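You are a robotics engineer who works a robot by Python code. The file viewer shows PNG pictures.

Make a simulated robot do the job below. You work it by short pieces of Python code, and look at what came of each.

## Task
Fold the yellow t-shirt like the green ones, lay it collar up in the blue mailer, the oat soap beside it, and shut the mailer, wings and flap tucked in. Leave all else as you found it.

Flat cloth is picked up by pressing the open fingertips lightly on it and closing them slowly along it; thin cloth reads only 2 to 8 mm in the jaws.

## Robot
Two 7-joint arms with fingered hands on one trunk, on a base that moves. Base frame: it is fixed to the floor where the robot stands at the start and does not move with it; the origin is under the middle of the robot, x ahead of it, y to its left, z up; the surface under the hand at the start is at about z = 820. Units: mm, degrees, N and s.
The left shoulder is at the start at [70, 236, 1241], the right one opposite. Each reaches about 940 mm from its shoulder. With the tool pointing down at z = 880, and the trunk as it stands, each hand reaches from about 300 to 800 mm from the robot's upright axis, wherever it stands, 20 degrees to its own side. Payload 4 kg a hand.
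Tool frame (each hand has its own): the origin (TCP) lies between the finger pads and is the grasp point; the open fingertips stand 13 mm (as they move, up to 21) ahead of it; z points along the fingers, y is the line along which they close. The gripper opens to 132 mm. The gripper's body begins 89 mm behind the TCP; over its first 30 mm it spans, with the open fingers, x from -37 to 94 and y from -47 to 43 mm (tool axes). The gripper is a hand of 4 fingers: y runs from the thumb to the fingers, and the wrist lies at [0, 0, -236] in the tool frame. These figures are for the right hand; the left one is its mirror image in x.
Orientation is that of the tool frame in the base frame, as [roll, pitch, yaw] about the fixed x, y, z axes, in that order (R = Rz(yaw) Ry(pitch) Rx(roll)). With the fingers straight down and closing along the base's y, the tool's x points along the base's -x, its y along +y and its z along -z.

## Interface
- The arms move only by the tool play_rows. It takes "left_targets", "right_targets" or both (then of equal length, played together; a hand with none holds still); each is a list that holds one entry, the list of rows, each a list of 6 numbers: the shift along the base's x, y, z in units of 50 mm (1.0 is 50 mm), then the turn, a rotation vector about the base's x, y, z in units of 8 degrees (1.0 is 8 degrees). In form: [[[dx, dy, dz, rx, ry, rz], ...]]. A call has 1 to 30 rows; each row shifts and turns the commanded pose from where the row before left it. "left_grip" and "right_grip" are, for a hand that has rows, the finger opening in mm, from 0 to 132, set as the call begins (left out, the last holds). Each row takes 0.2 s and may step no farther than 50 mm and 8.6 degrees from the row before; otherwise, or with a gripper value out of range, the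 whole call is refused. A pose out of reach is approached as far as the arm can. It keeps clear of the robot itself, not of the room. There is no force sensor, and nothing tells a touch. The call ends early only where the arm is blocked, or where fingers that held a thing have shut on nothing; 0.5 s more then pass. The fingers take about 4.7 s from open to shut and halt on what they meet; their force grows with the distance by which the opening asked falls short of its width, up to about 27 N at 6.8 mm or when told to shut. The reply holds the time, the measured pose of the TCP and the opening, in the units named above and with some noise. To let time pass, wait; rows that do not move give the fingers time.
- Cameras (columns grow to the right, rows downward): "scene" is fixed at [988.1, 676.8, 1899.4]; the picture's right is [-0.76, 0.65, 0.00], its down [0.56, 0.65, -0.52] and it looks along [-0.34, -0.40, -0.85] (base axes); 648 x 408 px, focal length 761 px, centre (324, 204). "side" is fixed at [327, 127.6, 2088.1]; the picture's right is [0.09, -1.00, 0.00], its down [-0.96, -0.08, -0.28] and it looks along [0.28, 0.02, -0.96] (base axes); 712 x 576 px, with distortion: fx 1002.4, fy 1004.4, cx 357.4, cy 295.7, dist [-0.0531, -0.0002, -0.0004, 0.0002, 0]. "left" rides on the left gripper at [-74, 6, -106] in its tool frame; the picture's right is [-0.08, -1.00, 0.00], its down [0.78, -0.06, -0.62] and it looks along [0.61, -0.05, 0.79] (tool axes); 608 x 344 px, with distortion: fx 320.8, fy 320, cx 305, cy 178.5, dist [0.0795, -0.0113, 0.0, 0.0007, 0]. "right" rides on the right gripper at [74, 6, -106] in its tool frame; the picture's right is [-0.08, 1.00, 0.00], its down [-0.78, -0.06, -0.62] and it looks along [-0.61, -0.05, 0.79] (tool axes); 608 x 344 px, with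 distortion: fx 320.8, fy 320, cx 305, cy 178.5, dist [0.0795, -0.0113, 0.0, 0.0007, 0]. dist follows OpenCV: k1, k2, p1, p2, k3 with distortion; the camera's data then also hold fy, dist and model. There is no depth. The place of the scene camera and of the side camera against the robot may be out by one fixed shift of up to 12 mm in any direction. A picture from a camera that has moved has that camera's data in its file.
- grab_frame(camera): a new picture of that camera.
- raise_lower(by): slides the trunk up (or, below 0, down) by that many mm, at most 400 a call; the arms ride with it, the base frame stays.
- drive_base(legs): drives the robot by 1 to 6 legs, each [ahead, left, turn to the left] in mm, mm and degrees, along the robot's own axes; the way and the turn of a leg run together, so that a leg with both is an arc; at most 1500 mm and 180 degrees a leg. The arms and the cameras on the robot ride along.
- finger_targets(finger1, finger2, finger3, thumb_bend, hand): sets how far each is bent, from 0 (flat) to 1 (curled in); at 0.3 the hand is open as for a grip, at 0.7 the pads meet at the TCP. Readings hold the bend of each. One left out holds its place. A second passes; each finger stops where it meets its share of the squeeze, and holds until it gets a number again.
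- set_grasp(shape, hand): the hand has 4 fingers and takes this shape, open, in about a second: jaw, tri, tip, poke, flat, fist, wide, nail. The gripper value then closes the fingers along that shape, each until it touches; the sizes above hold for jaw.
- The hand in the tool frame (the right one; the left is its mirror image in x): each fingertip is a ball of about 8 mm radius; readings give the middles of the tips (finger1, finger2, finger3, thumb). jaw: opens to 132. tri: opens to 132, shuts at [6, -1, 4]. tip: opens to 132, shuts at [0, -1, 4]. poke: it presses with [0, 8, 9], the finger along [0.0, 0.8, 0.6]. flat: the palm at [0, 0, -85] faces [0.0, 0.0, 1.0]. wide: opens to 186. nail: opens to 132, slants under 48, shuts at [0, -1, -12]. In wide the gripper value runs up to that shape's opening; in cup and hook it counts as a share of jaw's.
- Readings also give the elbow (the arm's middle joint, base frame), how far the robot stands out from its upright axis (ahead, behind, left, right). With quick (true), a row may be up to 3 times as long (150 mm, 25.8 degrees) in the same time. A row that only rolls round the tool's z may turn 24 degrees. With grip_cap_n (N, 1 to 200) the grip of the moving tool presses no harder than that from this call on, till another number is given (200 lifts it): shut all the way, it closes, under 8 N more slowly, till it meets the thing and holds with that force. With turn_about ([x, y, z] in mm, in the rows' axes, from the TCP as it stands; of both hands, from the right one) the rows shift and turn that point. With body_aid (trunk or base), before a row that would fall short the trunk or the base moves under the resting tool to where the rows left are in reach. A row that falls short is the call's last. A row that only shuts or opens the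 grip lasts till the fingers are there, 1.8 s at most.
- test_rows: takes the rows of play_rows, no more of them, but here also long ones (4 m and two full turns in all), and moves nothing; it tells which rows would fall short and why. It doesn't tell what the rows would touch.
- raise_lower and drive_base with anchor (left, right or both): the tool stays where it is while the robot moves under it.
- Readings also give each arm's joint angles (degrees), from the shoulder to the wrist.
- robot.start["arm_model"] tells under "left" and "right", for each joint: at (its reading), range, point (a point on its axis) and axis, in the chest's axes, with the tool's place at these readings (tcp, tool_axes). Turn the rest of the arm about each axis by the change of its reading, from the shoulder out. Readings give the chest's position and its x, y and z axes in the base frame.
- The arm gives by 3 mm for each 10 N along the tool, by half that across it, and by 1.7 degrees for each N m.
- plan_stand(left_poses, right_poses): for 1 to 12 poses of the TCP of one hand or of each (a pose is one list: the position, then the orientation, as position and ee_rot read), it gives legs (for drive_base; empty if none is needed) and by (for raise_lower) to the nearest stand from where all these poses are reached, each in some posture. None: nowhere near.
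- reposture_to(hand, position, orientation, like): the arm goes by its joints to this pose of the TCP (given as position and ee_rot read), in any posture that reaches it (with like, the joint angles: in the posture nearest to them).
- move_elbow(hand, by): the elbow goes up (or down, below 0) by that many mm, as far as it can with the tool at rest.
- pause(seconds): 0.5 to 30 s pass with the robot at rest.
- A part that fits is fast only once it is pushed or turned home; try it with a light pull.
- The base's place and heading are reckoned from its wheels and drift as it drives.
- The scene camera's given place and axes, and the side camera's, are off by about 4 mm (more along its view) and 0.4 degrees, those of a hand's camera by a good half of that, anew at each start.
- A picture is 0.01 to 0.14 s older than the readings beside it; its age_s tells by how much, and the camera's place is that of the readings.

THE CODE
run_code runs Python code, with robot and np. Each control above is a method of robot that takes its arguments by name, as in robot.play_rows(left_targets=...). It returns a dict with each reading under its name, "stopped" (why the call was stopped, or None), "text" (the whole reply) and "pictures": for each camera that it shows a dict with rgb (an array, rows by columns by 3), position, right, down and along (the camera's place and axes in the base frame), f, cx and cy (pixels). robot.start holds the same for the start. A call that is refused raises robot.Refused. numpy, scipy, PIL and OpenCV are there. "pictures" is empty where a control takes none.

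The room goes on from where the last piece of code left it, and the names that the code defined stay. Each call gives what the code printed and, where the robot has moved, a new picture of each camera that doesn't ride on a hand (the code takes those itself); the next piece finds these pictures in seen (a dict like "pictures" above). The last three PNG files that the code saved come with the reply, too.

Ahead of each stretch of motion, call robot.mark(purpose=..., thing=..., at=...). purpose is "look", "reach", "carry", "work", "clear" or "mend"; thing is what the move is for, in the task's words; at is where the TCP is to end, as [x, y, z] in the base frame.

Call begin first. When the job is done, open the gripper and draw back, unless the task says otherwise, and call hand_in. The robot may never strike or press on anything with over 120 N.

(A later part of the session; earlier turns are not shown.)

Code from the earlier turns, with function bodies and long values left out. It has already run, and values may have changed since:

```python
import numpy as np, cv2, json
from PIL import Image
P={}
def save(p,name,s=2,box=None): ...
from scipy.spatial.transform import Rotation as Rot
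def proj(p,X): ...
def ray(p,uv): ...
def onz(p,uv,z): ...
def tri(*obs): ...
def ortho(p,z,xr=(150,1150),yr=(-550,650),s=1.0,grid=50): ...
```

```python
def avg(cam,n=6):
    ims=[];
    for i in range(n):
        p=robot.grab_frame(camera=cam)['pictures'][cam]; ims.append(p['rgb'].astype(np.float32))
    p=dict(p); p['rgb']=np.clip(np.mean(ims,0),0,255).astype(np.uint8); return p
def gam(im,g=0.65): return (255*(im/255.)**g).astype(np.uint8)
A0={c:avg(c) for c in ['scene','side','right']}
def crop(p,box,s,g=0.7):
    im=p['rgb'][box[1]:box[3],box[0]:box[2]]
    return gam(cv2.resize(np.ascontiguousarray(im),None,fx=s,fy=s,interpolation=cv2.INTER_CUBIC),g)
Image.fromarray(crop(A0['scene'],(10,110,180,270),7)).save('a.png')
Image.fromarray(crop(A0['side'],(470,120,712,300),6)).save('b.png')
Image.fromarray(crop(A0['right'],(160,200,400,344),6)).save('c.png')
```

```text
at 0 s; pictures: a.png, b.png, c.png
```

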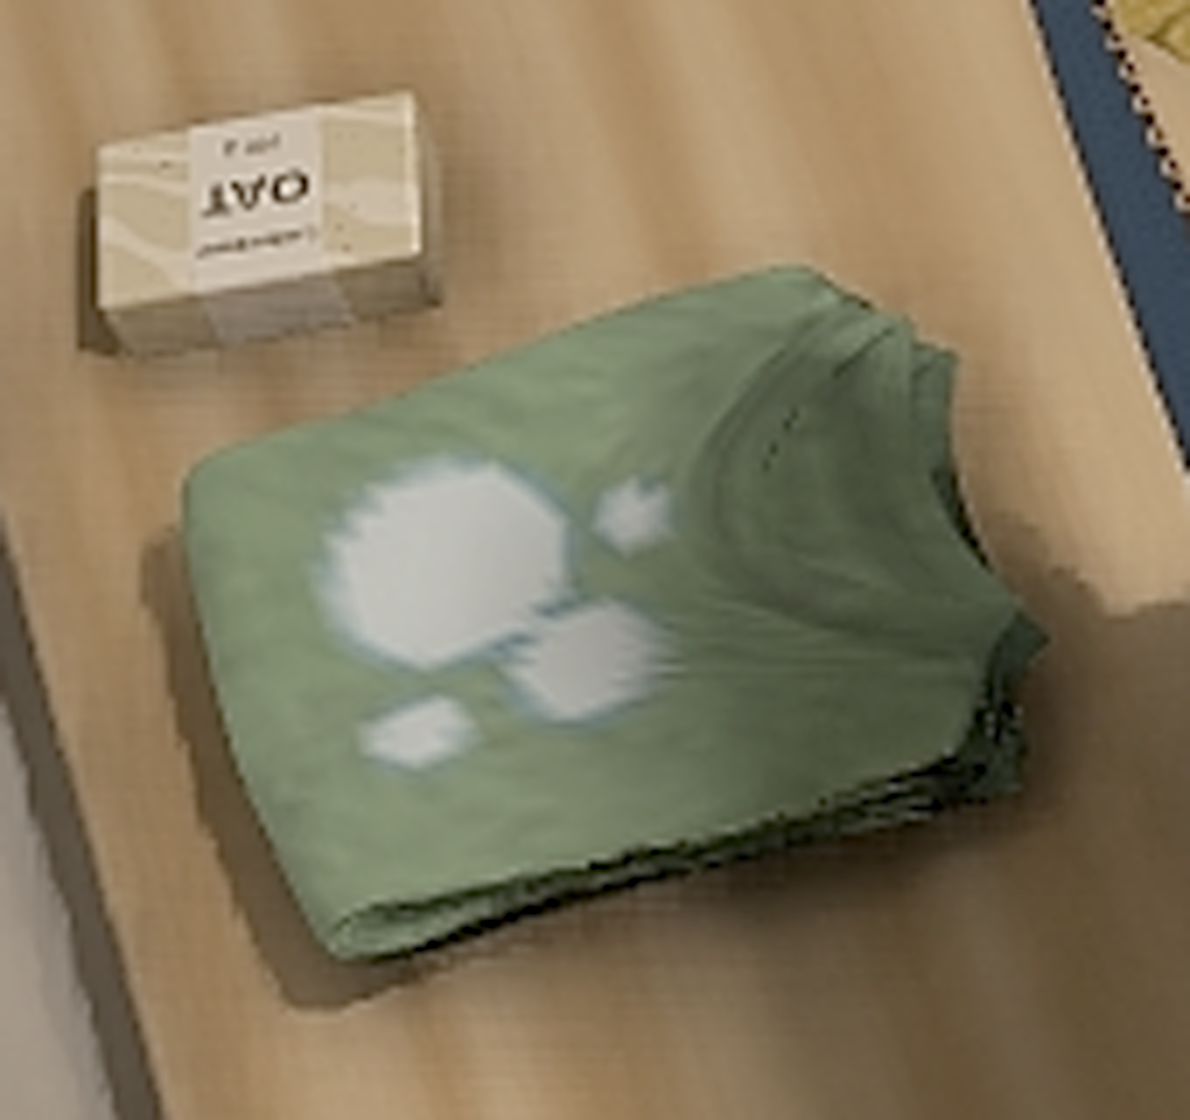

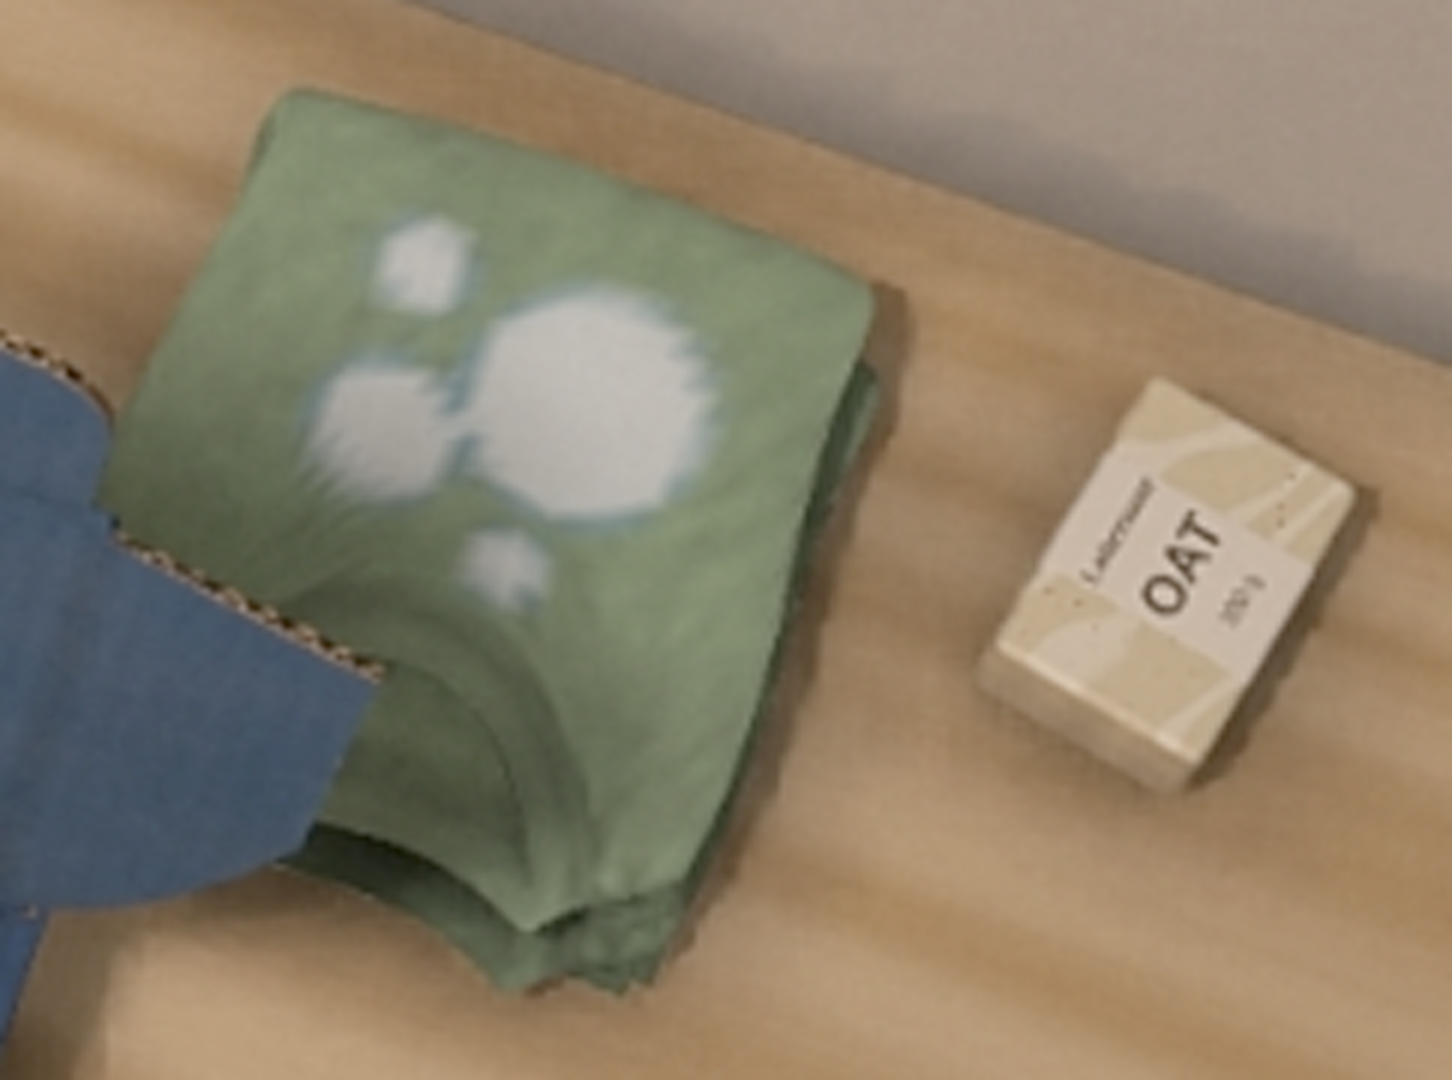

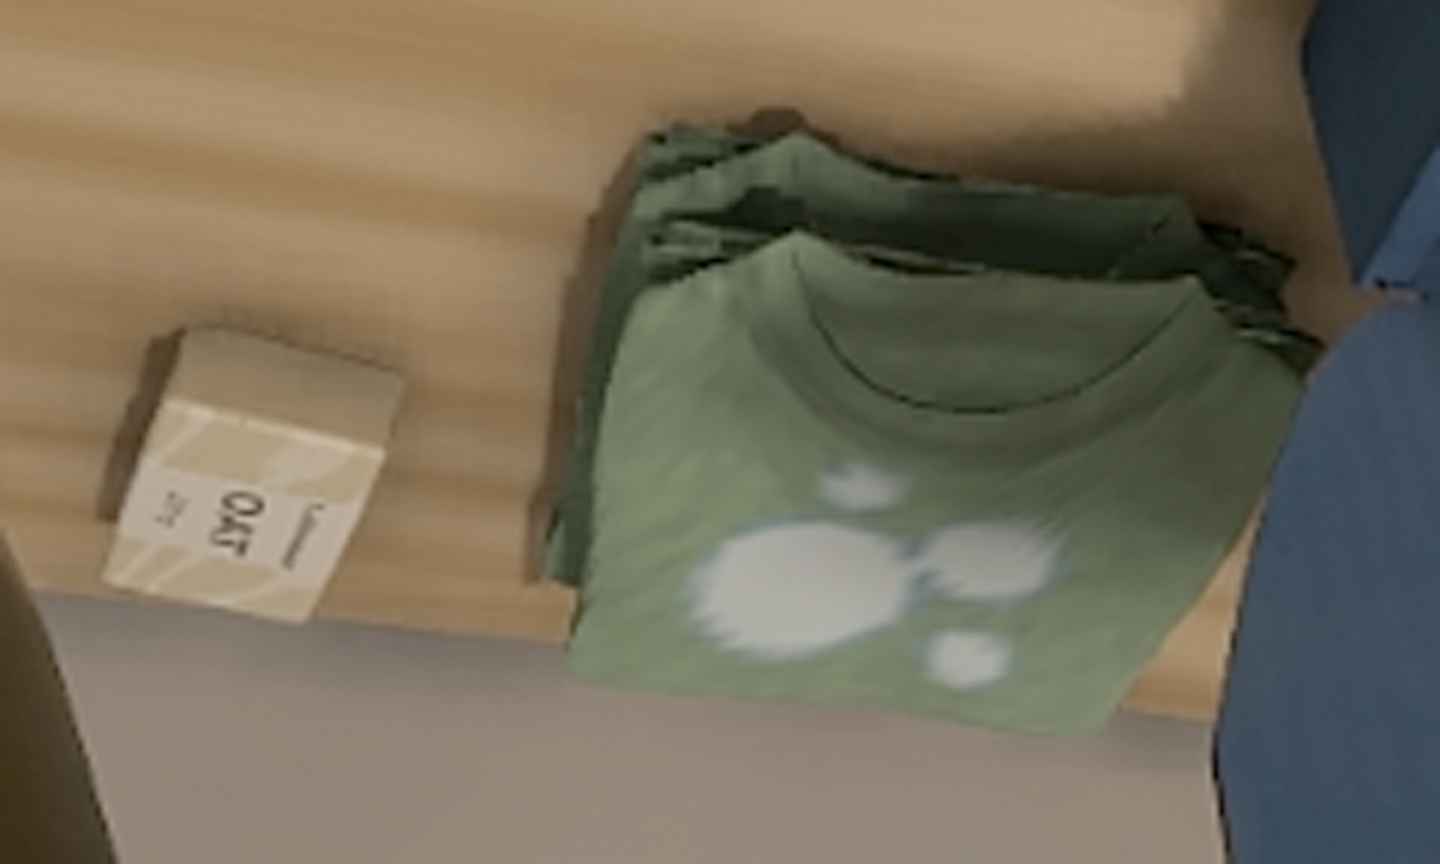

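```python
S,D,Rr=A0['scene'],A0['side'],A0['right']
def c2(pt,box,s): return (box[0]+(pt[0]+.5)/s-.5, box[1]+(pt[1]+.5)/s-.5)
a=lambda *p:c2(p,(10,110),7); b=lambda *p:c2(p,(470,120),6); c=lambda *p:c2(p,(160,200),6)
print('green big',tri((S,a(447,562)),(Rr,c(800,590))),tri((D,b(590,403)),(Rr,c(800,590))),tri((D,b(590,403)),(S,a(447,562))))
print('green small',tri((S,a(420,733)),(Rr,c(967,658))),tri((D,b(425,265)),(Rr,c(967,658))),tri((D,b(425,265)),(S,a(420,733))))
for n,pa,pb,pc in [('s1',(412,93),(1192,765),(165,402)),('s2',(420,255),(997,650),(385,452)),('s3',(100,310),(1157,378),(305,622)),('s4',(98,148),(1355,490),(105,580))]:
    print(n,tri((S,a(*pa)),(Rr,c(*pc))),tri((D,b(*pb)),(Rr,c(*pc))),tri((D,b(*pb)),(S,a(*pa))))
# white circles on yellow
def blobs(p,thr=None):
    hsv=cv2.cvtColor(p['rgb'],cv2.COLOR_RGB2HSV)
    m=((hsv[...,1]<45)&(hsv[...,2]>95)).astype(np.uint8)
    n,l,st,ce=cv2.connectedComponentsWithStats(m)
    return [(ce[i].round(1),st[i,4]) for i in range(1,n) if 30<st[i,4]<5000]
for p in (S,D,Rr): print([(tuple(x),int(y),onz(p,x,821).round(0)[:2].tolist()) for x,y in blobs(p)]);print()
TH=np.radians(-16.0)
eu=np.array([np.cos(TH),np.sin(TH),0]); ev=np.array([-np.sin(TH),np.cos(TH),0]); ez=np.array([0,0,1.])
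def W(u,v,z): return u*eu+v*ev+z*ez
def T(X): X=np.asarray(X,float); return np.array([X@eu,X@ev,X[2]])
def orthoT(p,z,ur=(230,760),vr=(-280,260),s=2.0,grid=50,g=0.8):
    us=np.arange(ur[1],ur[0],-1/s); vs=np.arange(vr[1],vr[0],-1/s)
    V,U=np.meshgrid(vs,us); X=U[...,None]*eu+V[...,None]*ev+z*ez
    uv=proj(p,X).astype(np.float32)
    im=np.ascontiguousarray(gam(cv2.remap(p['rgb'],uv[...,0],uv[...,1],cv2.INTER_CUBIC),g))
    if grid:
        ov=im.copy()
        for x in range(int(np.ceil(ur[0]/grid))*grid,ur[1],grid):
            r=int((ur[1]-x)*s); cv2.line(ov,(0,r),(im.shape[1],r),(255,255,255),1)
        for y in range(int(np.ceil(vr[0]/grid))*grid,vr[1],grid):
            cc=int((vr[1]-y)*s); cv2.line(ov,(cc,0),(cc,im.shape[0]),(255,255,255),1)
        im=cv2.addWeighted(ov,.3,im,.7,0)
        for x in range(int(np.ceil(ur[0]/grid))*grid,ur[1],grid):
            cv2.putText(im,str(x),(0,int((ur[1]-x)*s)),0,.45,(0,255,255),1)
        for y in range(int(np.ceil(vr[0]/grid))*grid,vr[1],grid):
            cv2.putText(im,str(y),(int((vr[1]-y)*s),12),0,.45,(0,255,255),1)
    return im
def sv(im,n): Image.fromarray(np.ascontiguousarray(im)).save(n)
sv(orthoT(S,821),'a.png'); sv(orthoT(Rr,821),'b.png')
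sv(np.hstack([orthoT(p,858,(700,960),(-50,260)) for p in (S,D)]),'c.png')
```

```text
green big (array([859.7, -94.5, 855.1]), array([2., 2.])) (array([ 867.1, -100.7,  850.4]), array([7., 7.])) (array([ 862.7, -103.7,  852.4]), array([5.1, 5.1]))
green small (array([888.5, -55.9, 857.6]), array([2.5, 2.5])) (array([894.5, -61.6, 854.4]), array([7.8, 7.8])) (array([891.9, -65.8, 854.3]), array([5., 5.]))
s1 (array([ 792.4, -232.6,  841.2]), array([0.9, 0.9])) (array([ 802.7, -242.9,  831.7]), array([4.9, 4.9])) (array([ 794.6, -241.7,  838. ]), array([5.1, 5.1]))
s2 (array([ 816.6, -188.2,  840.6]), array([1.1, 1.1])) (array([ 825. , -197.1,  833.5]), array([6.3, 6.3])) (array([ 818.8, -198.9,  835.5]), array([5.2, 5.2]))
s3 (array([ 884.2, -223.8,  841. ]), array([1.4, 1.4])) (array([ 893.9, -233.2,  833.8]), array([6.2, 6.2])) (array([ 886.8, -234.6,  836.8]), array([5.2, 5.2]))
s4 (array([ 860.3, -267.6,  841.3]), array([1.5, 1.5])) (array([ 872.1, -279.3,  831.8]), array([5.8, 5.8])) (array([ 863. , -278.6,  837.7]), array([5.6, 5.6]))
[((np.float64(247.1), np.float64(2.8)), 142, [364.0, -281.0]), ((np.float64(277.9), np.float64(11.1)), 164, [332.0, -223.0]), ((np.float64(266.1), np.float64(18.7)), 165, [363.0, -222.0]), ((np.float64(252.8), np.float64(25.5)), 209, [394.0, -225.0]), ((np.float64(287.8), np.float64(37.0)), 62, [361.0, -157.0]), ((np.float64(276.1), np.float64(44.3)), 63, [390.0, -157.0]), ((np.float64(263.8), np.float64(51.8)), 79, [420.0, -157.0]), ((np.float64(227.5), np.float64(59.4)), 74, [484.0, -187.0]), ((np.float64(222.2), np.float64(76.2)), 712, [516.0, -160.0]), ((np.float64(204.3), np.float64(84.6)), 39, [553.0, -165.0]), ((np.float64(431.1), np.float64(116.9)), 38, [290.0, 161.0]), ((np.float64(523.7), np.float64(143.8)), 1065, [210.0, 309.0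]), ((np.float64(541.3), np.float64(158.1)), 133, [210.0, 349.0]), ((np.float64(519.0), np.float64(174.5)), 200, [265.0, 346.0]), ((np.float64(79.4), np.float64(192.9)), 1325, [851.0, -110.0]), ((np.float64(545.9), np.float64(181.4)), 40, [241.0, 386.0]), ((np.float64(536.2), np.float64(188.5)), 46, [264.0, 384.0]), ((np.float64(525.4), np.float64(198.0)), 33, [292.0, 385.0]), ((np.float64(69.3), np.float64(214.3)), 150, [886.0, -85.0]), ((np.float64(466.9), np.float64(298.9)), 92, [500.0, 449.0]), ((np.float64(352.4), np.float64(363.0)), 129, [703.0, 410.0]), ((np.float64(412.5), np.float64(379.7)), 107, [653.0, 486.0]), ((np.float64(348.8), np.float64(395.3)), 84, [739.0, 443.0])]

[((np.float64(540.1), np.float64(163.8)), 281, [911.0, -74.0]), ((np.float64(559.1), np.float64(187.8)), 1998, [878.0, -101.0]), ((np.float64(32.3), np.float64(185.2)), 32, [820.0, 618.0]), ((np.float64(52.7), np.float64(192.7)), 33, [812.0, 588.0]), ((np.float64(85.5), np.float64(205.2)), 32, [798.0, 540.0]), ((np.float64(554.5), np.float64(213.9)), 140, [839.0, -96.0]), ((np.float64(129.4), np.float64(221.5)), 69, [779.0, 476.0]), ((np.float64(533.2), np.float64(386.5)), 637, [600.0, -76.0]), ((np.float64(487.9), np.float64(392.1)), 50, [588.0, -18.0]), ((np.float64(604.4), np.float64(399.7)), 225, [590.0, -168.0]), ((np.float64(543.0), np.float64(423.1)), 1413, [553.0, -90.0]), ((np.float64(674.0), np.float64(423.0)), 1248, [567.0, -258.0]), ((np.float64(502.3), np.float64(415.2)), 61, [559.0, -38.0]), ((np.float64(487.7), np.float64(413.1)), 33, [560.0, -19.0]), ((np.float64(507.6), np.float64(431.6)), 105, [539.0, -46.0]), ((np.float64(521.4), np.float64(435.4)), 34, [535.0, -63.0]), ((np.float64(142.0), np.float64(458.8)), 104, [465.0, 412.0]), ((np.float64(596.6), np.float64(461.3)),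 1156, [511.0, -160.0]), ((np.float64(629.5), np.float64(461.7)), 48, [513.0, -201.0]), ((np.float64(627.5), np.float64(483.0)), 252, [487.0, -199.0]), ((np.float64(84.5), np.float64(513.3)), 236, [391.0, 475.0]), ((np.float64(53.0), np.float64(570.4)), 85, [319.0, 503.0])]

[((np.float64(135.6), np.float64(8.0)), 471, [483.0, -185.0]), ((np.float64(192.7), np.float64(37.7)), 3608, [507.0, -147.0]), ((np.float64(145.3), np.float64(54.8)), 1156, [518.0, -192.0]), ((np.float64(189.2), np.float64(87.7)), 163, [550.0, -163.0]), ((np.float64(596.6), np.float64(156.0)), 39, [660.0, 249.0]), ((np.float64(302.3), np.float64(281.1)), 61, [868.0, -80.0]), ((np.float64(299.8), np.float64(296.9)), 972, [910.0, -87.0]), ((np.float64(320.4), np.float64(309.3)), 145, [949.0, -56.0]), ((np.float64(593.1), np.float64(340.2)), 136, [1063.0, 416.0])]
at 0 s; pictures: a.png, b.png, c.png
```

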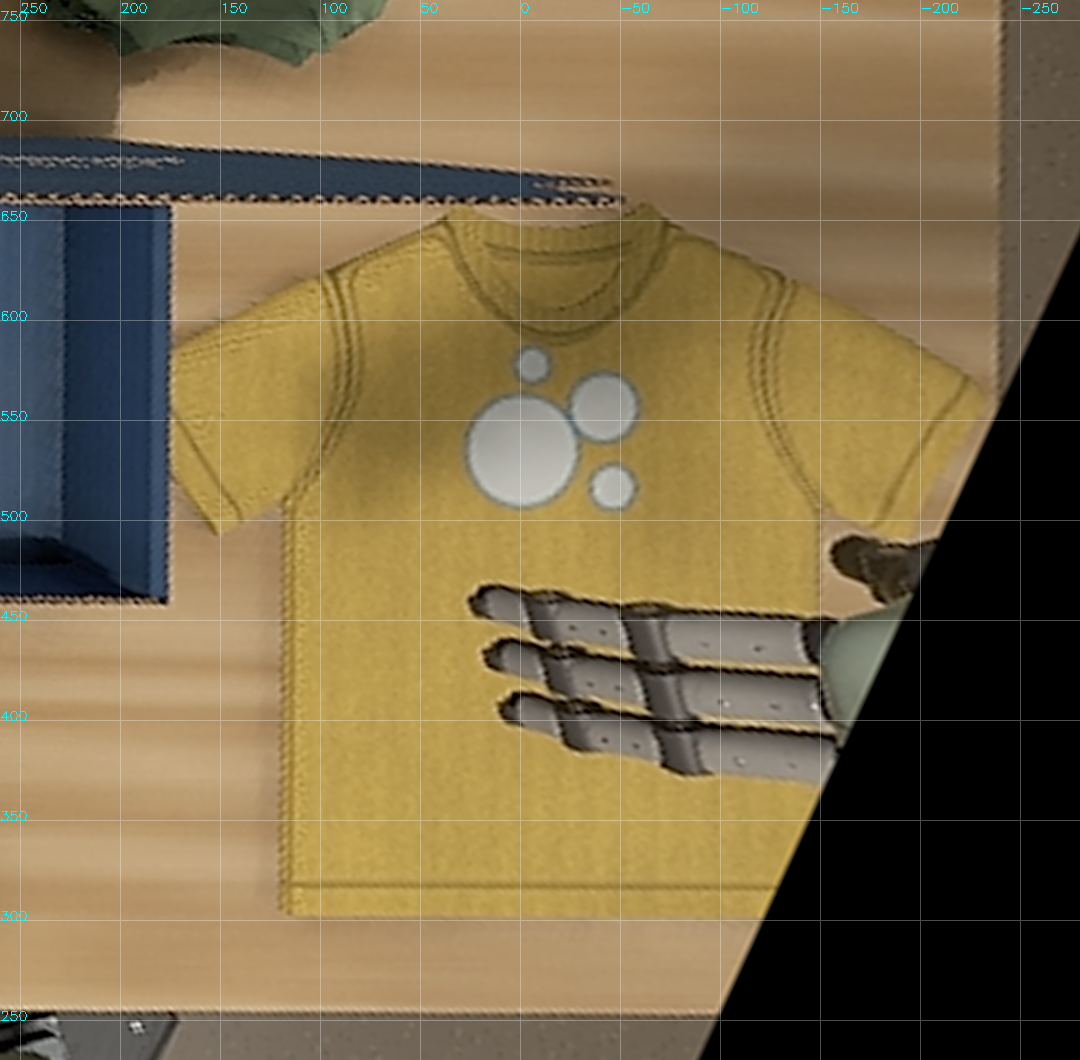

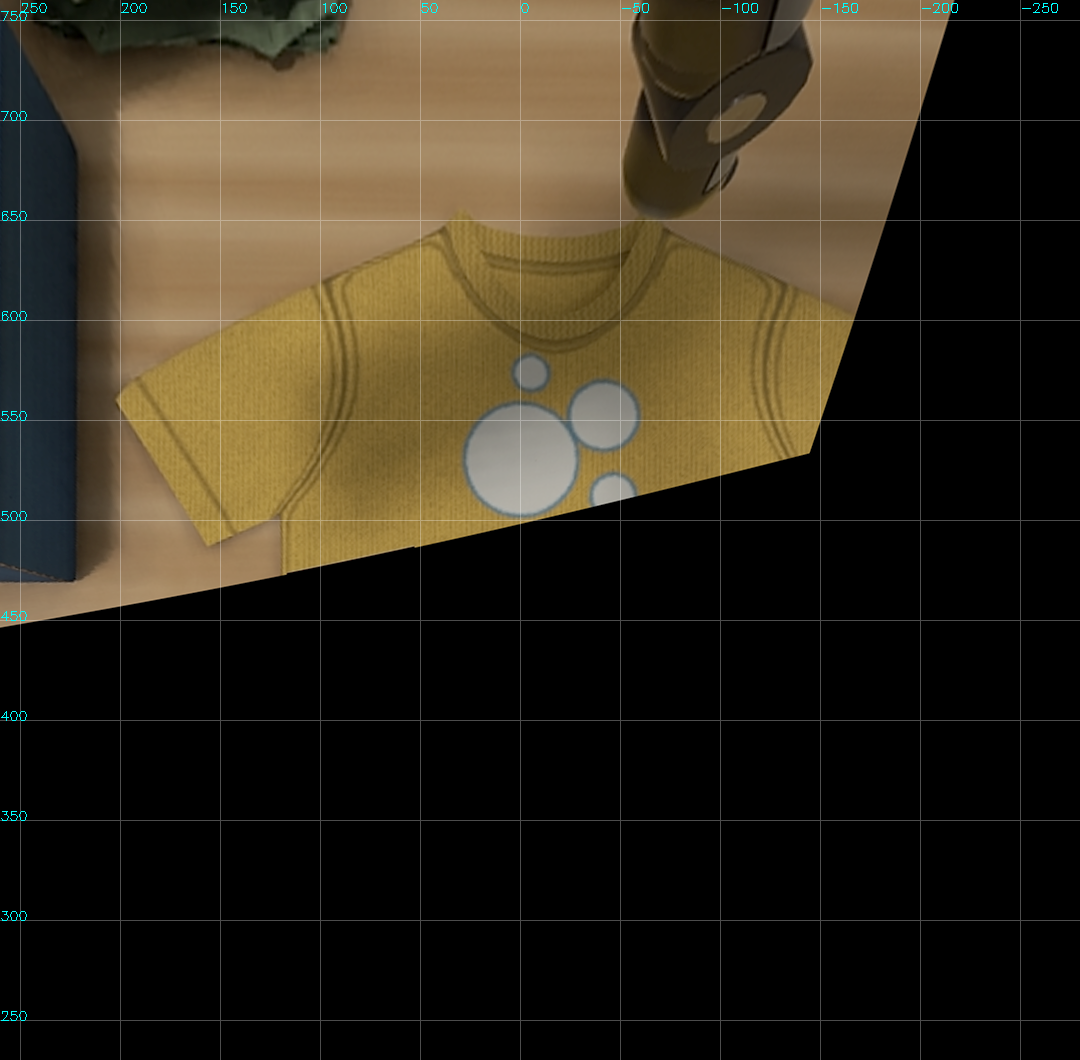

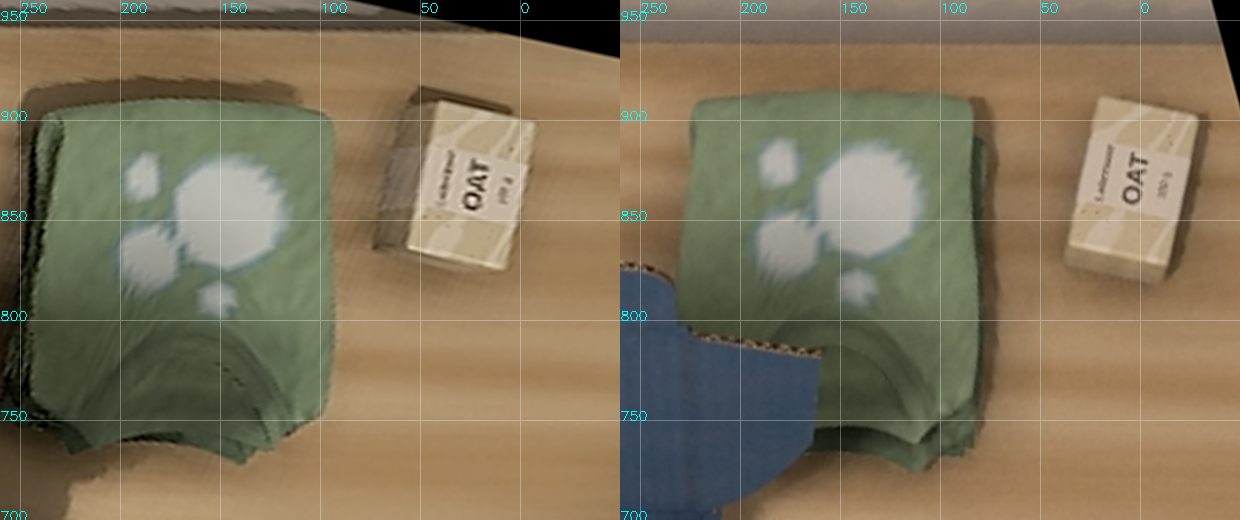

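```python
def circ(p,uv0,z=821,R=32):
    # centre of a white print dot, found in a rectified patch
    X0=onz(p,uv0,z); s=4
    g=np.arange(-R,R,1/s); X,Y=np.meshgrid(g,g)
    uv=proj(p,np.stack([X0[0]+X,X0[1]+Y,np.full_like(X,z)],-1)).astype(np.float32)
    im=cv2.remap(p['rgb'],uv[...,0],uv[...,1],cv2.INTER_LINEAR).astype(float)
    m=((im[...,2]/(im[...,0]+1))>0.62).astype(np.uint8)
    m=cv2.morphologyEx(m,cv2.MORPH_OPEN,np.ones((25,25),np.uint8))
    n,l,st,ce=cv2.connectedComponentsWithStats(m); i=l[R*s,R*s]
    Xc=np.array([X0[0]+X[l==i].mean(),X0[1]+Y[l==i].mean(),z]); return proj(p,Xc)
o1=(S,circ(S,(204.3,84.6),R=14)); o2=(Rr,circ(Rr,(189.2,87.7),R=14)); print(tri(o1,o2))
o1=(S,circ(S,proj(S,W(535,-1,821)),R=31)); o2=(Rr,circ(Rr,(192.7,37.7),R=31)); print(tri(o1,o2))

def Rm(rpy): return Rot.from_euler('xyz',rpy,degrees=True).as_matrix()
def rpy(R): return Rot.from_matrix(R).as_euler('xyz',degrees=True)
def rot(ax,deg): return Rot.from_rotvec(np.asarray(ax,float)/np.linalg.norm(ax)*np.radians(deg)).as_matrix()
def Rzy(z,y):
    z=np.asarray(z,float); z=z/np.linalg.norm(z); y=np.asarray(y,float); y=y-z*(y@z); y/=np.linalg.norm(y)
    return np.column_stack([np.cross(y,z),y,z])
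last=robot.start
cmd={h:[np.array(last[h+'_position'],float),Rm(last[h+'_ee_rot'])] for h in('left','right')}
def rows_of(p0,R0,poses):
    rows=[]
    for p,R in poses:
        rows.append([*((p-p0)/50).tolist(),*(np.degrees(Rot.from_matrix(R@R0.T).as_rotvec())/8).tolist()]); p0,R0=p,R
    return rows
def test(**k):
    r=robot.test_rows(**{h+'_targets':[rows_of(*cmd[h],k[h])] for h in k}); print(r['text']); return r
Rp=Rzy(-ez,ev); Rn=Rzy(-ez,-ev)
for vs in ([(-90,900),(-90,835),(-90,1000),(-170,1130),(110,840)],[(58,900),(58,835),(58,1000),(170,1130),(-110,840)]):
    r=test(left=[(W(330,v,z),Rp) for v,z in vs],right=[(W(600,v,z),Rp) for v,z in vs])
print(r.keys())
```

```text
(array([ 552.1, -165.8,  817.9]), array([1.4, 1.4]))
(array([ 511.7, -150. ,  817.3]), array([1.8, 1.8]))
left hand would fall short: row 1, 2, 3, 4, 5 (row 1: joint 1, 2 at its end (1 is at the shoulder); short by 325.0 mm and 10.0 degrees; another posture of the arm reaches the last pose; with body_aid the robot looks for a place from which the rows are in reach)
left fingertips at the last pose, as now bent (base frame): [[389.0, 79.0, 836.0], [367.0, 85.0, 836.0], [345.0, 91.0, 836.0], [325.0, -59.0, 837.0]]
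right fingertips at the last pose, as now bent (base frame): [[604.0, 17.0, 836.0], [626.0, 10.0, 836.0], [648.0, 4.0, 836.0], [585.0, -133.0, 837.0]]
left hand would fall short: row 1, 2, 3, 4, 5 (row 1: joint 1, 2 at its end (1 is at the shoulder); short by 181.0 mm and 7.0 degrees; another posture of the arm reaches the last pose; with body_aid the robot looks for a place from which the rows are in reach)
left fingertips at the last pose, as now bent (base frame): [[328.0, -133.0, 836.0], [306.0, -127.0, 836.0], [284.0, -120.0, 836.0], [265.0, -271.0, 837.0]]
right fingertips at the last pose, as now bent (base frame): [[544.0, -195.0, 836.0], [566.0, -201.0, 836.0], [588.0, -208.0, 836.0], [524.0, -344.0, 837.0]]
dict_keys(['stopped', 'text', 'left hand would fall short', 'left fingertips at the last pose, as now bent (base frame)', 'right fingertips at the last pose, as now bent (base frame)', 'pictures'])
at 0 s; pictures: scene, side
```

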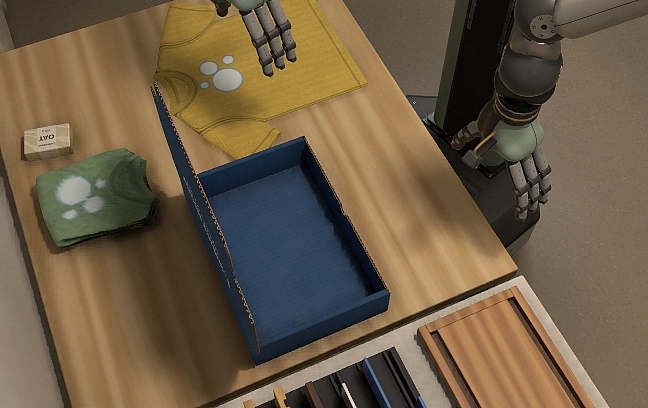

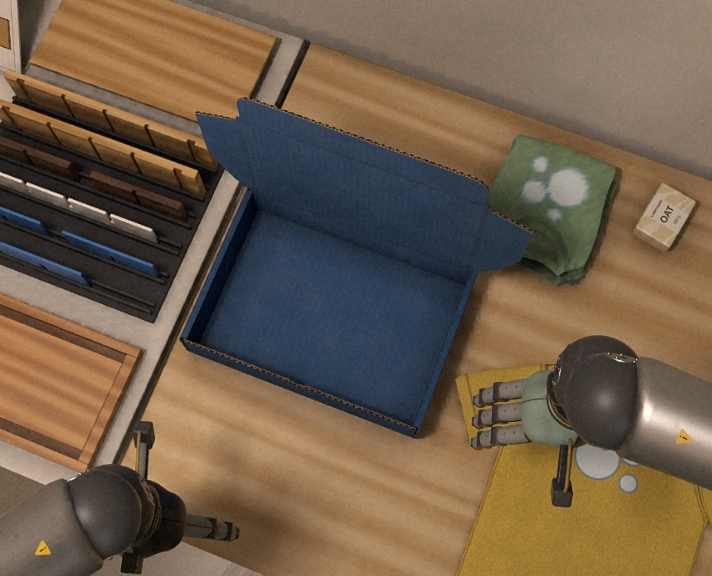

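```python
from scipy.optimize import least_squares
AM=robot.start['arm_model']
def fk(h,q,chest=None):
    m=AM[h]; R=np.eye(3); t=np.zeros(3); pts=[]
    for i in range(7):
        p=np.array(m['point'][i]); pts.append(R@p+t)
        Ri=rot(m['axis'][i],q[i]-m['at'][i]); t=R@(p-Ri@p)+t; R=R@Ri
    tcp=R@np.array(m['tcp'])+t; Rt=R@np.array(m['tool_axes']).T
    cp,cR=chest if chest is not None else CH()
    return cR@tcp+cp,cR@Rt,np.array(pts)@cR.T+cp
def CH(): return np.array(last['chest position']),np.array(last['chest axes']).T
def chest_at(x,y,hd,dz=0): return np.array([x,y,1241+dz])+rot(ez,hd)@np.array([3,0,0]),rot(ez,hd)
for h in AM: 
    p,R,_=fk(h,AM[h]['at']); print(p.round(1),rpy(R).round(1))
def ik(h,p,R,q0,chest=None,w=0.02):
    lo,hi=np.array(AM[h]['range']).T; mid=(lo+hi)/2; half=(hi-lo)/2
    def f(q):
        pp,RR,_=fk(h,q,chest)
        return np.r_[(pp-p),5*np.degrees(Rot.from_matrix(RR@R.T).as_rotvec()),3*((q-mid)/half)**3,w*(q-q0)]
    r=least_squares(f,np.clip(q0,lo+.1,hi-.1),bounds=(lo,hi)); 
    return r.x,np.linalg.norm(r.fun[:6])
print(fk('left',AM['right']['at'])[0], fk('left',[118.3,16.2,112.8,100.6,70.6,24,-82.8])[:2])
import itertools
pr,Rr_,ptr=fk('right',AM['right']['at'])
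for s in itertools.product([1,-1],repeat=4):
    q=np.array(AM['right']['at'])*np.array([1,1,s[0],1,s[1],s[2],s[3]])
    p,R,_=fk('left',q)
    if np.linalg.norm(p-pr*[1,-1,1])<30: print(s,p.round(),rpy(R).round())
```

```text
[375.3 359.7 951.9] [ 179.7    0.4 -179.6]
[ 506.   -52.3 1013.4] [ 179.7   -0.  -179.6]
[ 505.96485829   52.47153827 1013.45725838] (array([382.09550656, 538.12972911, 946.61031461]), array([[-0.87668245, -0.47678208,  0.06410072],
       [-0.47659792,  0.84285966, -0.24994555],
       [ 0.06508197, -0.24973097, -0.96611608]]))
(1, 1, 1, 1) [ 506.   52. 1013.] [180.   0.  -0.]
(1, 1, 1, -1) [ 506.   52. 1013.] [-180.   -0. -166.]
at 0 s; pictures: none, as the robot has not moved
```

```python
np.set_printoptions(suppress=True,linewidth=160)
qn=np.array(AM['right']['at'])
def segd(a,b,c,d):
    s=np.linspace(0,1,15)[:,None]; A=a+(b-a)*s; B=c+(d-c)*s
    return np.min(np.linalg.norm(A[:,None]-B[None],axis=-1))
def chain(h,q,ch):
    p,R,pts=fk(h,q,ch); return [pts[1],pts[3],pts[4],pts[5],p]
def evalpath(L,Rt,ch,ql=qn,qr=qn):
    for (pl,Rl),(pr,Rr2) in zip(L,Rt):
        ql,el=ik('left',pl,Rl,ql,ch); qr,er=ik('right',pr,Rr2,qr,ch)
        a=chain('left',ql,ch); b=chain('right',qr,ch)
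        d=min(segd(a[i],a[i+1],b[j],b[j+1]) for i in range(4) for j in range(4))
        print(T(pl).round(),ql.round(),round(el),'|',qr.round(),round(er),'sep',round(d),'elb',a[1].round(),b[1].round())
vs=[(-90,835),(-90,1000),(-170,1130),(110,840)]
for st in [(0,0,0,0),(-60,-60,0,0),(-60,-100,10,60),(-80,-40,0,100)]:
    print(st)
    evalpath([(W(330,v,z),Rn) for v,z in vs],[(W(600,v,z),Rp) for v,z in vs],chest_at(*st))
```

```text
(0, 0, 0, 0)
[330. -90. 835.] [  94.  -23. -110.   94.  -68.    2.  101.] 0 | [  98.   37. -120.   91.  -65.    6.   70.] 0 sep 199 elb [ 377.   71. 1254.] [ 361. -426. 1265.]
[ 330.  -90. 1000.] [ 124.  -19. -100.  103.  -61.   26.  110.] 0 | [ 122.   36. -127.   98.  -70.   23.   73.] 0 sep 178 elb [ 337.   93. 1414.] [ 328. -422. 1383.]
[ 330. -170. 1130.] [ 151.  -23. -100.   90.  -41.   53.  118.] 11 | [ 144.   38. -139.   96.  -77.   38.   60.] 0 sep 145 elb [ 220.   69. 1509.] [ 255. -436. 1459.]
[330. 110. 840.] [ 103.    6. -121.  121.  -58.   -3.   94.] 0 | [  96.    6. -121.   68.  -64.   17.   80.] 0 sep 223 elb [ 412.  244. 1305.] [ 417. -246. 1262.]
(-60, -60, 0, 0)
[330. -90. 835.] [  97.  -12. -113.   99.  -64.    3.   94.] 0 | [  96.   23. -120.   74.  -64.   13.   69.] 0 sep 218 elb [ 342.   74. 1269.] [ 339. -407. 1259.]
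[ 330.  -90. 1000.] [ 122.   -8. -105.  107.  -61.   25.  101.] 0 | [ 118.   22. -127.   81.  -69.   29.   72.] 0 sep 213 elb [ 300.   95. 1417.] [ 311. -404. 1379.]
[ 330. -170. 1130.] [ 141.  -17. -100.   91.  -59.   48.  101.] 0 | [ 137.   25. -138.   83.  -73.   44.   62.] 0 sep 161 elb [ 215.   45. 1492.] [ 247. -427. 1461.]
[330. 110. 840.] [ 102.   19. -122.  117.  -60.   -2.   79.] 0 | [  92.  -16. -142.   34.  -56.   42.   78.] 0 sep 160 elb [ 343.  259. 1295.] [ 338. -182. 1228.]
(-60, -100, 10, 60)
[330. -90. 835.] [  85.  -16. -115.   91.  -67.   -5.   81.] 0 | [  88.   34. -116.   79.  -63.    3.   72.] 0 sep 238 elb [ 308.   80. 1262.] [ 378. -435. 1276.]
[ 330.  -90. 1000.] [ 113.  -13. -106.  105.  -63.   17.   93.] 0 | [ 112.   35. -124.   91.  -69.   18.   79.] 0 sep 226 elb [ 289.   87. 1425.] [ 360. -448. 1397.]
[ 330. -170. 1130.] [135. -21. -98.  95. -59.  39.  98.] 0 | [ 135.   41. -135.   97.  -75.   31.   72.] 0 sep 180 elb [ 215.   31. 1521.] [ 293. -495. 1480.]
[330. 110. 840.] [  92.   13. -121.  105.  -60.   -6.   64.] 0 | [  85.   -5. -128.   35.  -62.   26.   75.] 0 sep 191 elb [ 298.  252. 1298.] [ 375. -208. 1251.]
(-80, -40, 0, 100)
[330. -90. 835.] [  78.  -14. -114.   80.  -67.   -8.   79.] 0 | [  81.   18. -116.   54.  -62.    9.   56.] 0 sep 188 elb [ 309.   80. 1262.] [ 321. -360. 1275.]
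[ 330.  -90. 1000.] [ 106.  -13. -110.   97.  -65.   13.   94.] 0 | [ 103.   23. -122.   72.  -68.   19.   65.] 0 sep 205 elb [ 311.   86. 1422.] [ 314. -390. 1399.]
[ 330. -170. 1130.] [ 127.  -23. -104.   87.  -61.   35.   99.] 0 | [ 123.   31. -132.   81.  -72.   31.   61.] 0 sep 157 elb [ 239.   31. 1522.] [ 261. -434. 1493.]
[330. 110. 840.] [  85.   15. -120.  100.  -60.  -10.   68.] 0 | [  77.  -17. -147.   19.  -49.   41.   76.] 20 sep 137 elb [ 329.  256. 1298.] [ 302. -159. 1244.]
at 0 s; pictures: none, as the robot has not moved
```

```python
from scipy.interpolate import PchipInterpolator, CubicSpline
from scipy.spatial.transform import RotationSpline, Slerp
def traj(h,way,n,ts=None,ease=True,start=None):
    st=start if start is not None else cmd[h]
    Ps=np.array([st[0]]+[w[0] for w in way]); Rs=[st[1]]
    for w in way: Rs.append(w[1] if w[1] is not None else Rs[-1])
    Rs=Rot.from_matrix(np.array(Rs))
    if ts is None:
        d=np.linalg.norm(np.diff(Ps,axis=0),axis=1)+3*np.degrees((Rs[1:]*Rs[:-1].inv()).magnitude())+1e-3
        ts=np.cumsum(d)
    ts=np.r_[0,ts]; ts=ts/ts[-1]
    s=np.arange(1,n+1)/n
    if ease: s=0.35*s+0.65*(1-np.cos(np.pi*s))/2
    s=np.clip(s,0,1)
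    return list(zip(PchipInterpolator(ts,Ps)(s),Slerp(ts,Rs)(s).as_matrix()))
def meas(h,r=None):
    r=r or last; return np.array(r[h+'_position'],float),Rm(r[h+'_ee_rot'])
def sync(*hs):
    for h in hs or ('left','right'): cmd[h]=list(meas(h))
def show(hs=('left','right')):
    for h in hs:
        p,R=meas(h); e=np.degrees(Rot.from_matrix(R@cmd[h][1].T).as_rotvec())
        print(h,'T',T(p).round(1),'err',(T(p)-T(cmd[h][0])).round(1),'rot',e.round(1),'open',last[h+'_opening'],'bend',last[h+'_bend'],'q',np.round(last[h+'_joint angles']))
    print('t',last['t'],'stopped',last['stopped'],'chest',last['chest position'])
LOG=[]
def play(left=None,right=None,lg=None,rg=None,quiet=False,**kw):
    global last
    k={h:v for h,v in(('left',left),('right',right)) if v is not None}
    a={h+'_targets':[rows_of(*cmd[h],k[h])] for h in k}
    if lg is not None: a['left_grip']=lg
    if rg is not None: a['right_grip']=rg
    last=robot.play_rows(**a,**kw); LOG.append(last)
    for h in k: cmd[h]=[k[h][-1][0].copy(),k[h][-1][1].copy()]
    if not quiet or last['stopped']: show(tuple(k))
    if last['stopped']: print(last['text'])
    return last
def hold(h,n): return [(cmd[h][0].copy(),cmd[h][1].copy()) for _ in range(n)]
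def mark(p,t,at): robot.mark(purpose=p,thing=t,at=[float(x) for x in at])
def grab(c): return robot.grab_frame(camera=c)['pictures'][c]
def hands(n='h.png',s=2,g=0.75):
    global HL,HR
    HL,HR=grab('left'),grab('right'); sv(gam(cv2.resize(np.vstack([HL['rgb'],HR['rgb']]),None,fx=s,fy=s,interpolation=cv2.INTER_CUBIC),g),n)
def fixed(n='f.png'):
    global FS,FD
    FS,FD=grab('scene'),grab('side')
Z=rot(ez,-12)
L=[(W(330,58,835),Rn),(W(330,58,950),Rn),(W(365,190,1115),Z@Rn),(W(345,60,980),Z@Rn),(W(320,-80,840),Z@Rn),(W(320,-80,840),Z@rot(eu,25)@Rn)]
R_=[(W(600,58,835),Rp),(W(600,58,950),Rp),(W(630,135,1115),Z@Rp),(W(610,5,980),Z@Rp),(W(585,-135,840),Z@Rp),(W(585,-135,840),Z@rot(eu,25)@Rp)]
print(T((Z@rot(eu,25)@Rn)[:,2]))
evalpath(L,R_,CH())
```

```text
[ 0.08786728  0.41338304 -0.90630779]
[330.  58. 835.] [  99.   -1. -116.  115.  -62.   -3.   98.] 0 | [  96.   15. -120.   76.  -64.   12.   79.] 0 sep 230 elb [ 415.  200. 1281.] [ 412. -299. 1262.]
[330.  58. 950.] [ 117.    2. -109.  123.  -61.   13.  104.] 0 | [ 111.   15. -123.   83.  -66.   24.   83.] 0 sep 235 elb [ 385.  216. 1389.] [ 394. -303. 1350.]
[ 365.  190. 1115.] [ 140.   24. -112.  122.  -65.   38.   69.] 0 | [ 127.   -6. -138.   57.  -65.   58.   88.] 0 sep 190 elb [ 290.  352. 1485.] [ 358. -176. 1428.]
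[345.  60. 980.] [ 122.    3. -109.  121.  -59.   19.   90.] 0 | [ 118.   22. -127.   88.  -65.   26.   92.] 0 sep 243 elb [ 371.  222. 1417.] [ 373. -341. 1379.]
[320. -80. 840.] [  97.  -22. -111.   98.  -66.    3.   92.] 0 | [ 100.   45. -121.   98.  -65.    4.   79.] 0 sep 216 elb [ 379.   77. 1266.] [ 333. -463. 1269.]
[320. -80. 840.] [  91.  -23. -107.   96.  -84.   -2.   91.] 83 | [ 80.  67. -98. 104. -52.   4.  63.] 0 sep 227 elb [ 378.   72. 1236.] [ 229. -544. 1208.]
at 0 s; pictures: none, as the robot has not moved
```

```python
last=robot.start; sync()
mark('reach','yellow t-shirt',W(600,58,835))
tr=traj('right',[(W(600,58,900),Rp)],12)
play(right=tr,left=hold('left',12),lg=48,rg=48)
print(last['right_fingertips'],last['left_fingertips'])
mark('reach','yellow t-shirt',W(330,58,835))
ql,_=ik('left',W(330,58,940),Rn,qn); print(ql.round())
try:
    last=robot.reposture_to(hand='left',position=W(330,58,940).tolist(),orientation=rpy(Rn).tolist(),like=ql.tolist())
    cmd['left']=[W(330,58,940),Rn.copy()]
    show(); print(last['right_fingertips'],last['left_fingertips'])
except robot.Refused as e: print('refused',e)
hands()
```

```text
left T [263.6 450.4 951. ] err [-0.9 -0.9  1.2] rot [-0.1 -0.  -0. ] open 47.6 bend [0.56, 0.56, 0.56, 0.55] q [ -27.  122.   15.  133.  -60.   10. -122.]
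right T [600.1  56.9 901.3] err [ 0.1 -1.1  1.3] rot [-0.1  0.  -0.1] open 48.1 bend [0.56, 0.56, 0.56, 0.55] q [ 106.   16. -122.   83.  -65.   18.   82.]
t 3.5 stopped None chest [4.1, 1.3, 1241.1]
[[22.8, 30.8, 5.0], [-0.4, 30.4, 4.6], [-22.8, 30.4, 4.8], [0.0, -33.5, 3.1]] [[-23.1, 32.4, 5.2], [-0.3, 31.9, 4.7], [23.3, 32.1, 5.2], [0.1, -34.4, 4.5]]
[ 115.    1. -110.  122.  -61.   12.  104.]
left T [329.7  57.1 939.6] err [-0.3 -0.9 -0.4] rot [-0.1  0.3 -0.2] open 47.8 bend [0.56, 0.56, 0.56, 0.55] q [ 116.    1. -110.  123.  -59.   12.  104.]
right T [600.3  55.  900.5] err [ 0.3 -3.   0.5] rot [ 0.  -0.  -0.1] open 48.1 bend [0.56, 0.56, 0.56, 0.55] q [ 106.   16. -122.   83.  -65.   18.   83.]
t 10.0 stopped None chest [5.0, -0.8, 1240.9]
[[22.8, 30.8, 5.0], [-0.4, 30.4, 4.6], [-22.8, 30.4, 4.8], [0.0, -33.5, 3.1]] [[-23.1, 32.4, 5.2], [-0.3, 31.9, 4.7], [23.3, 32.1, 5.2], [0.1, -34.4, 4.5]]
at 10 s; pictures: scene, side, h.png
```

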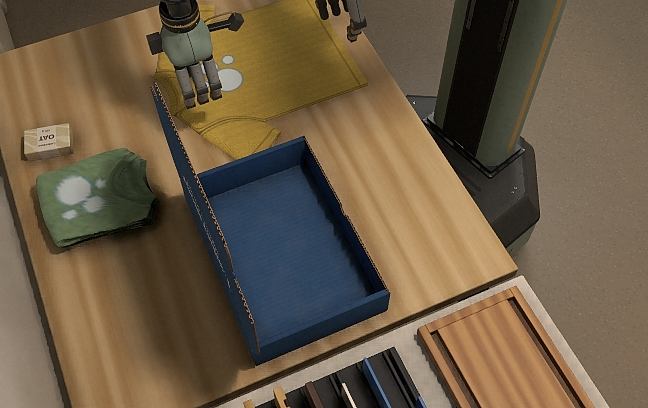

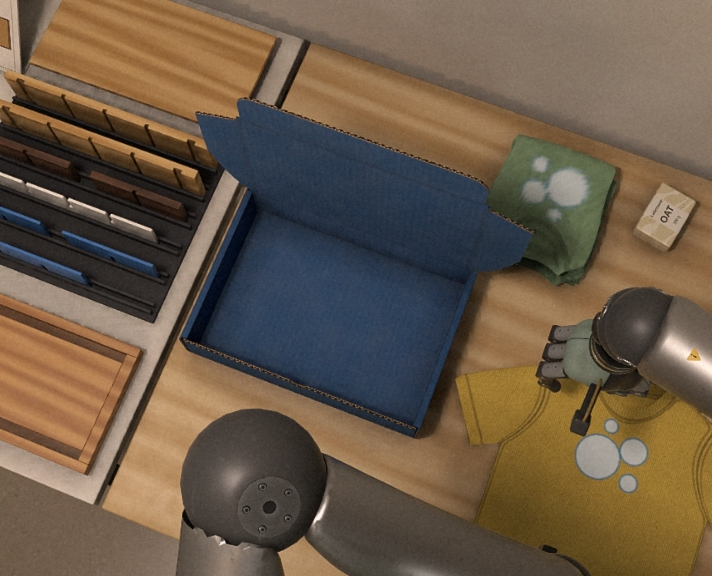

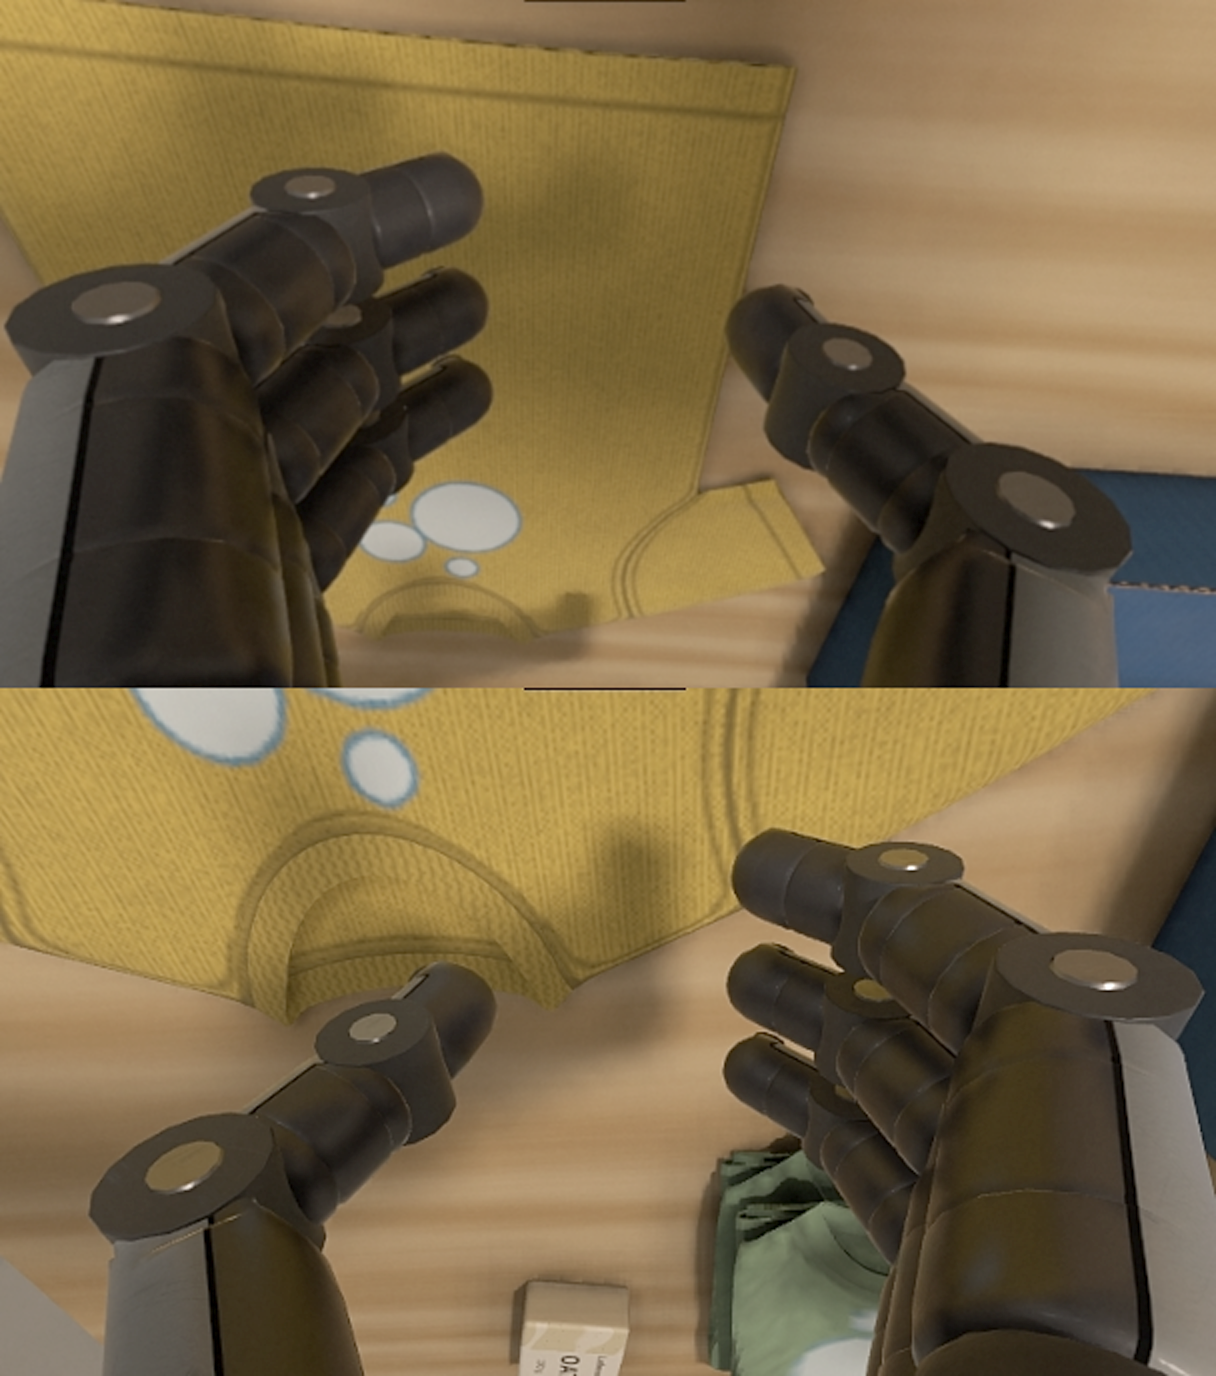

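```python
oa=(Rr,circ(Rr,(189.2,87.7),R=14)); ob=(HR,circ(HR,(190,40),R=14)); oc=(HL,circ(HL,(230.5,283.5),R=14)); os_=(S,circ(S,(204.3,84.6),R=14))
for o in [(oa,ob),(ob,oc),(oa,oc),(oa,ob,oc),(os_,ob),(os_,oc)]:
    X,r=tri(*o); print(T(X).round(1),r)
sv(np.hstack([orthoT(HL,819,(270,700),(-120,230)),orthoT(HR,819,(270,700),(-120,230))]),'a.png')
```

```text
[571.4  -3.5 825.5] [0.5 0.5]
[569.3  -3.2 835.1] [3.4 3.4]
[565.9  -3.2 838. ] [2.6 2.6]
[568.3  -2.5 835.3] [1.6 2.9 4.1]
[575.3  -7.9 816.3] [2.4 2.4]
[579.3  -5.6 826.9] [3.7 3.7]
at 10 s; pictures: a.png
```

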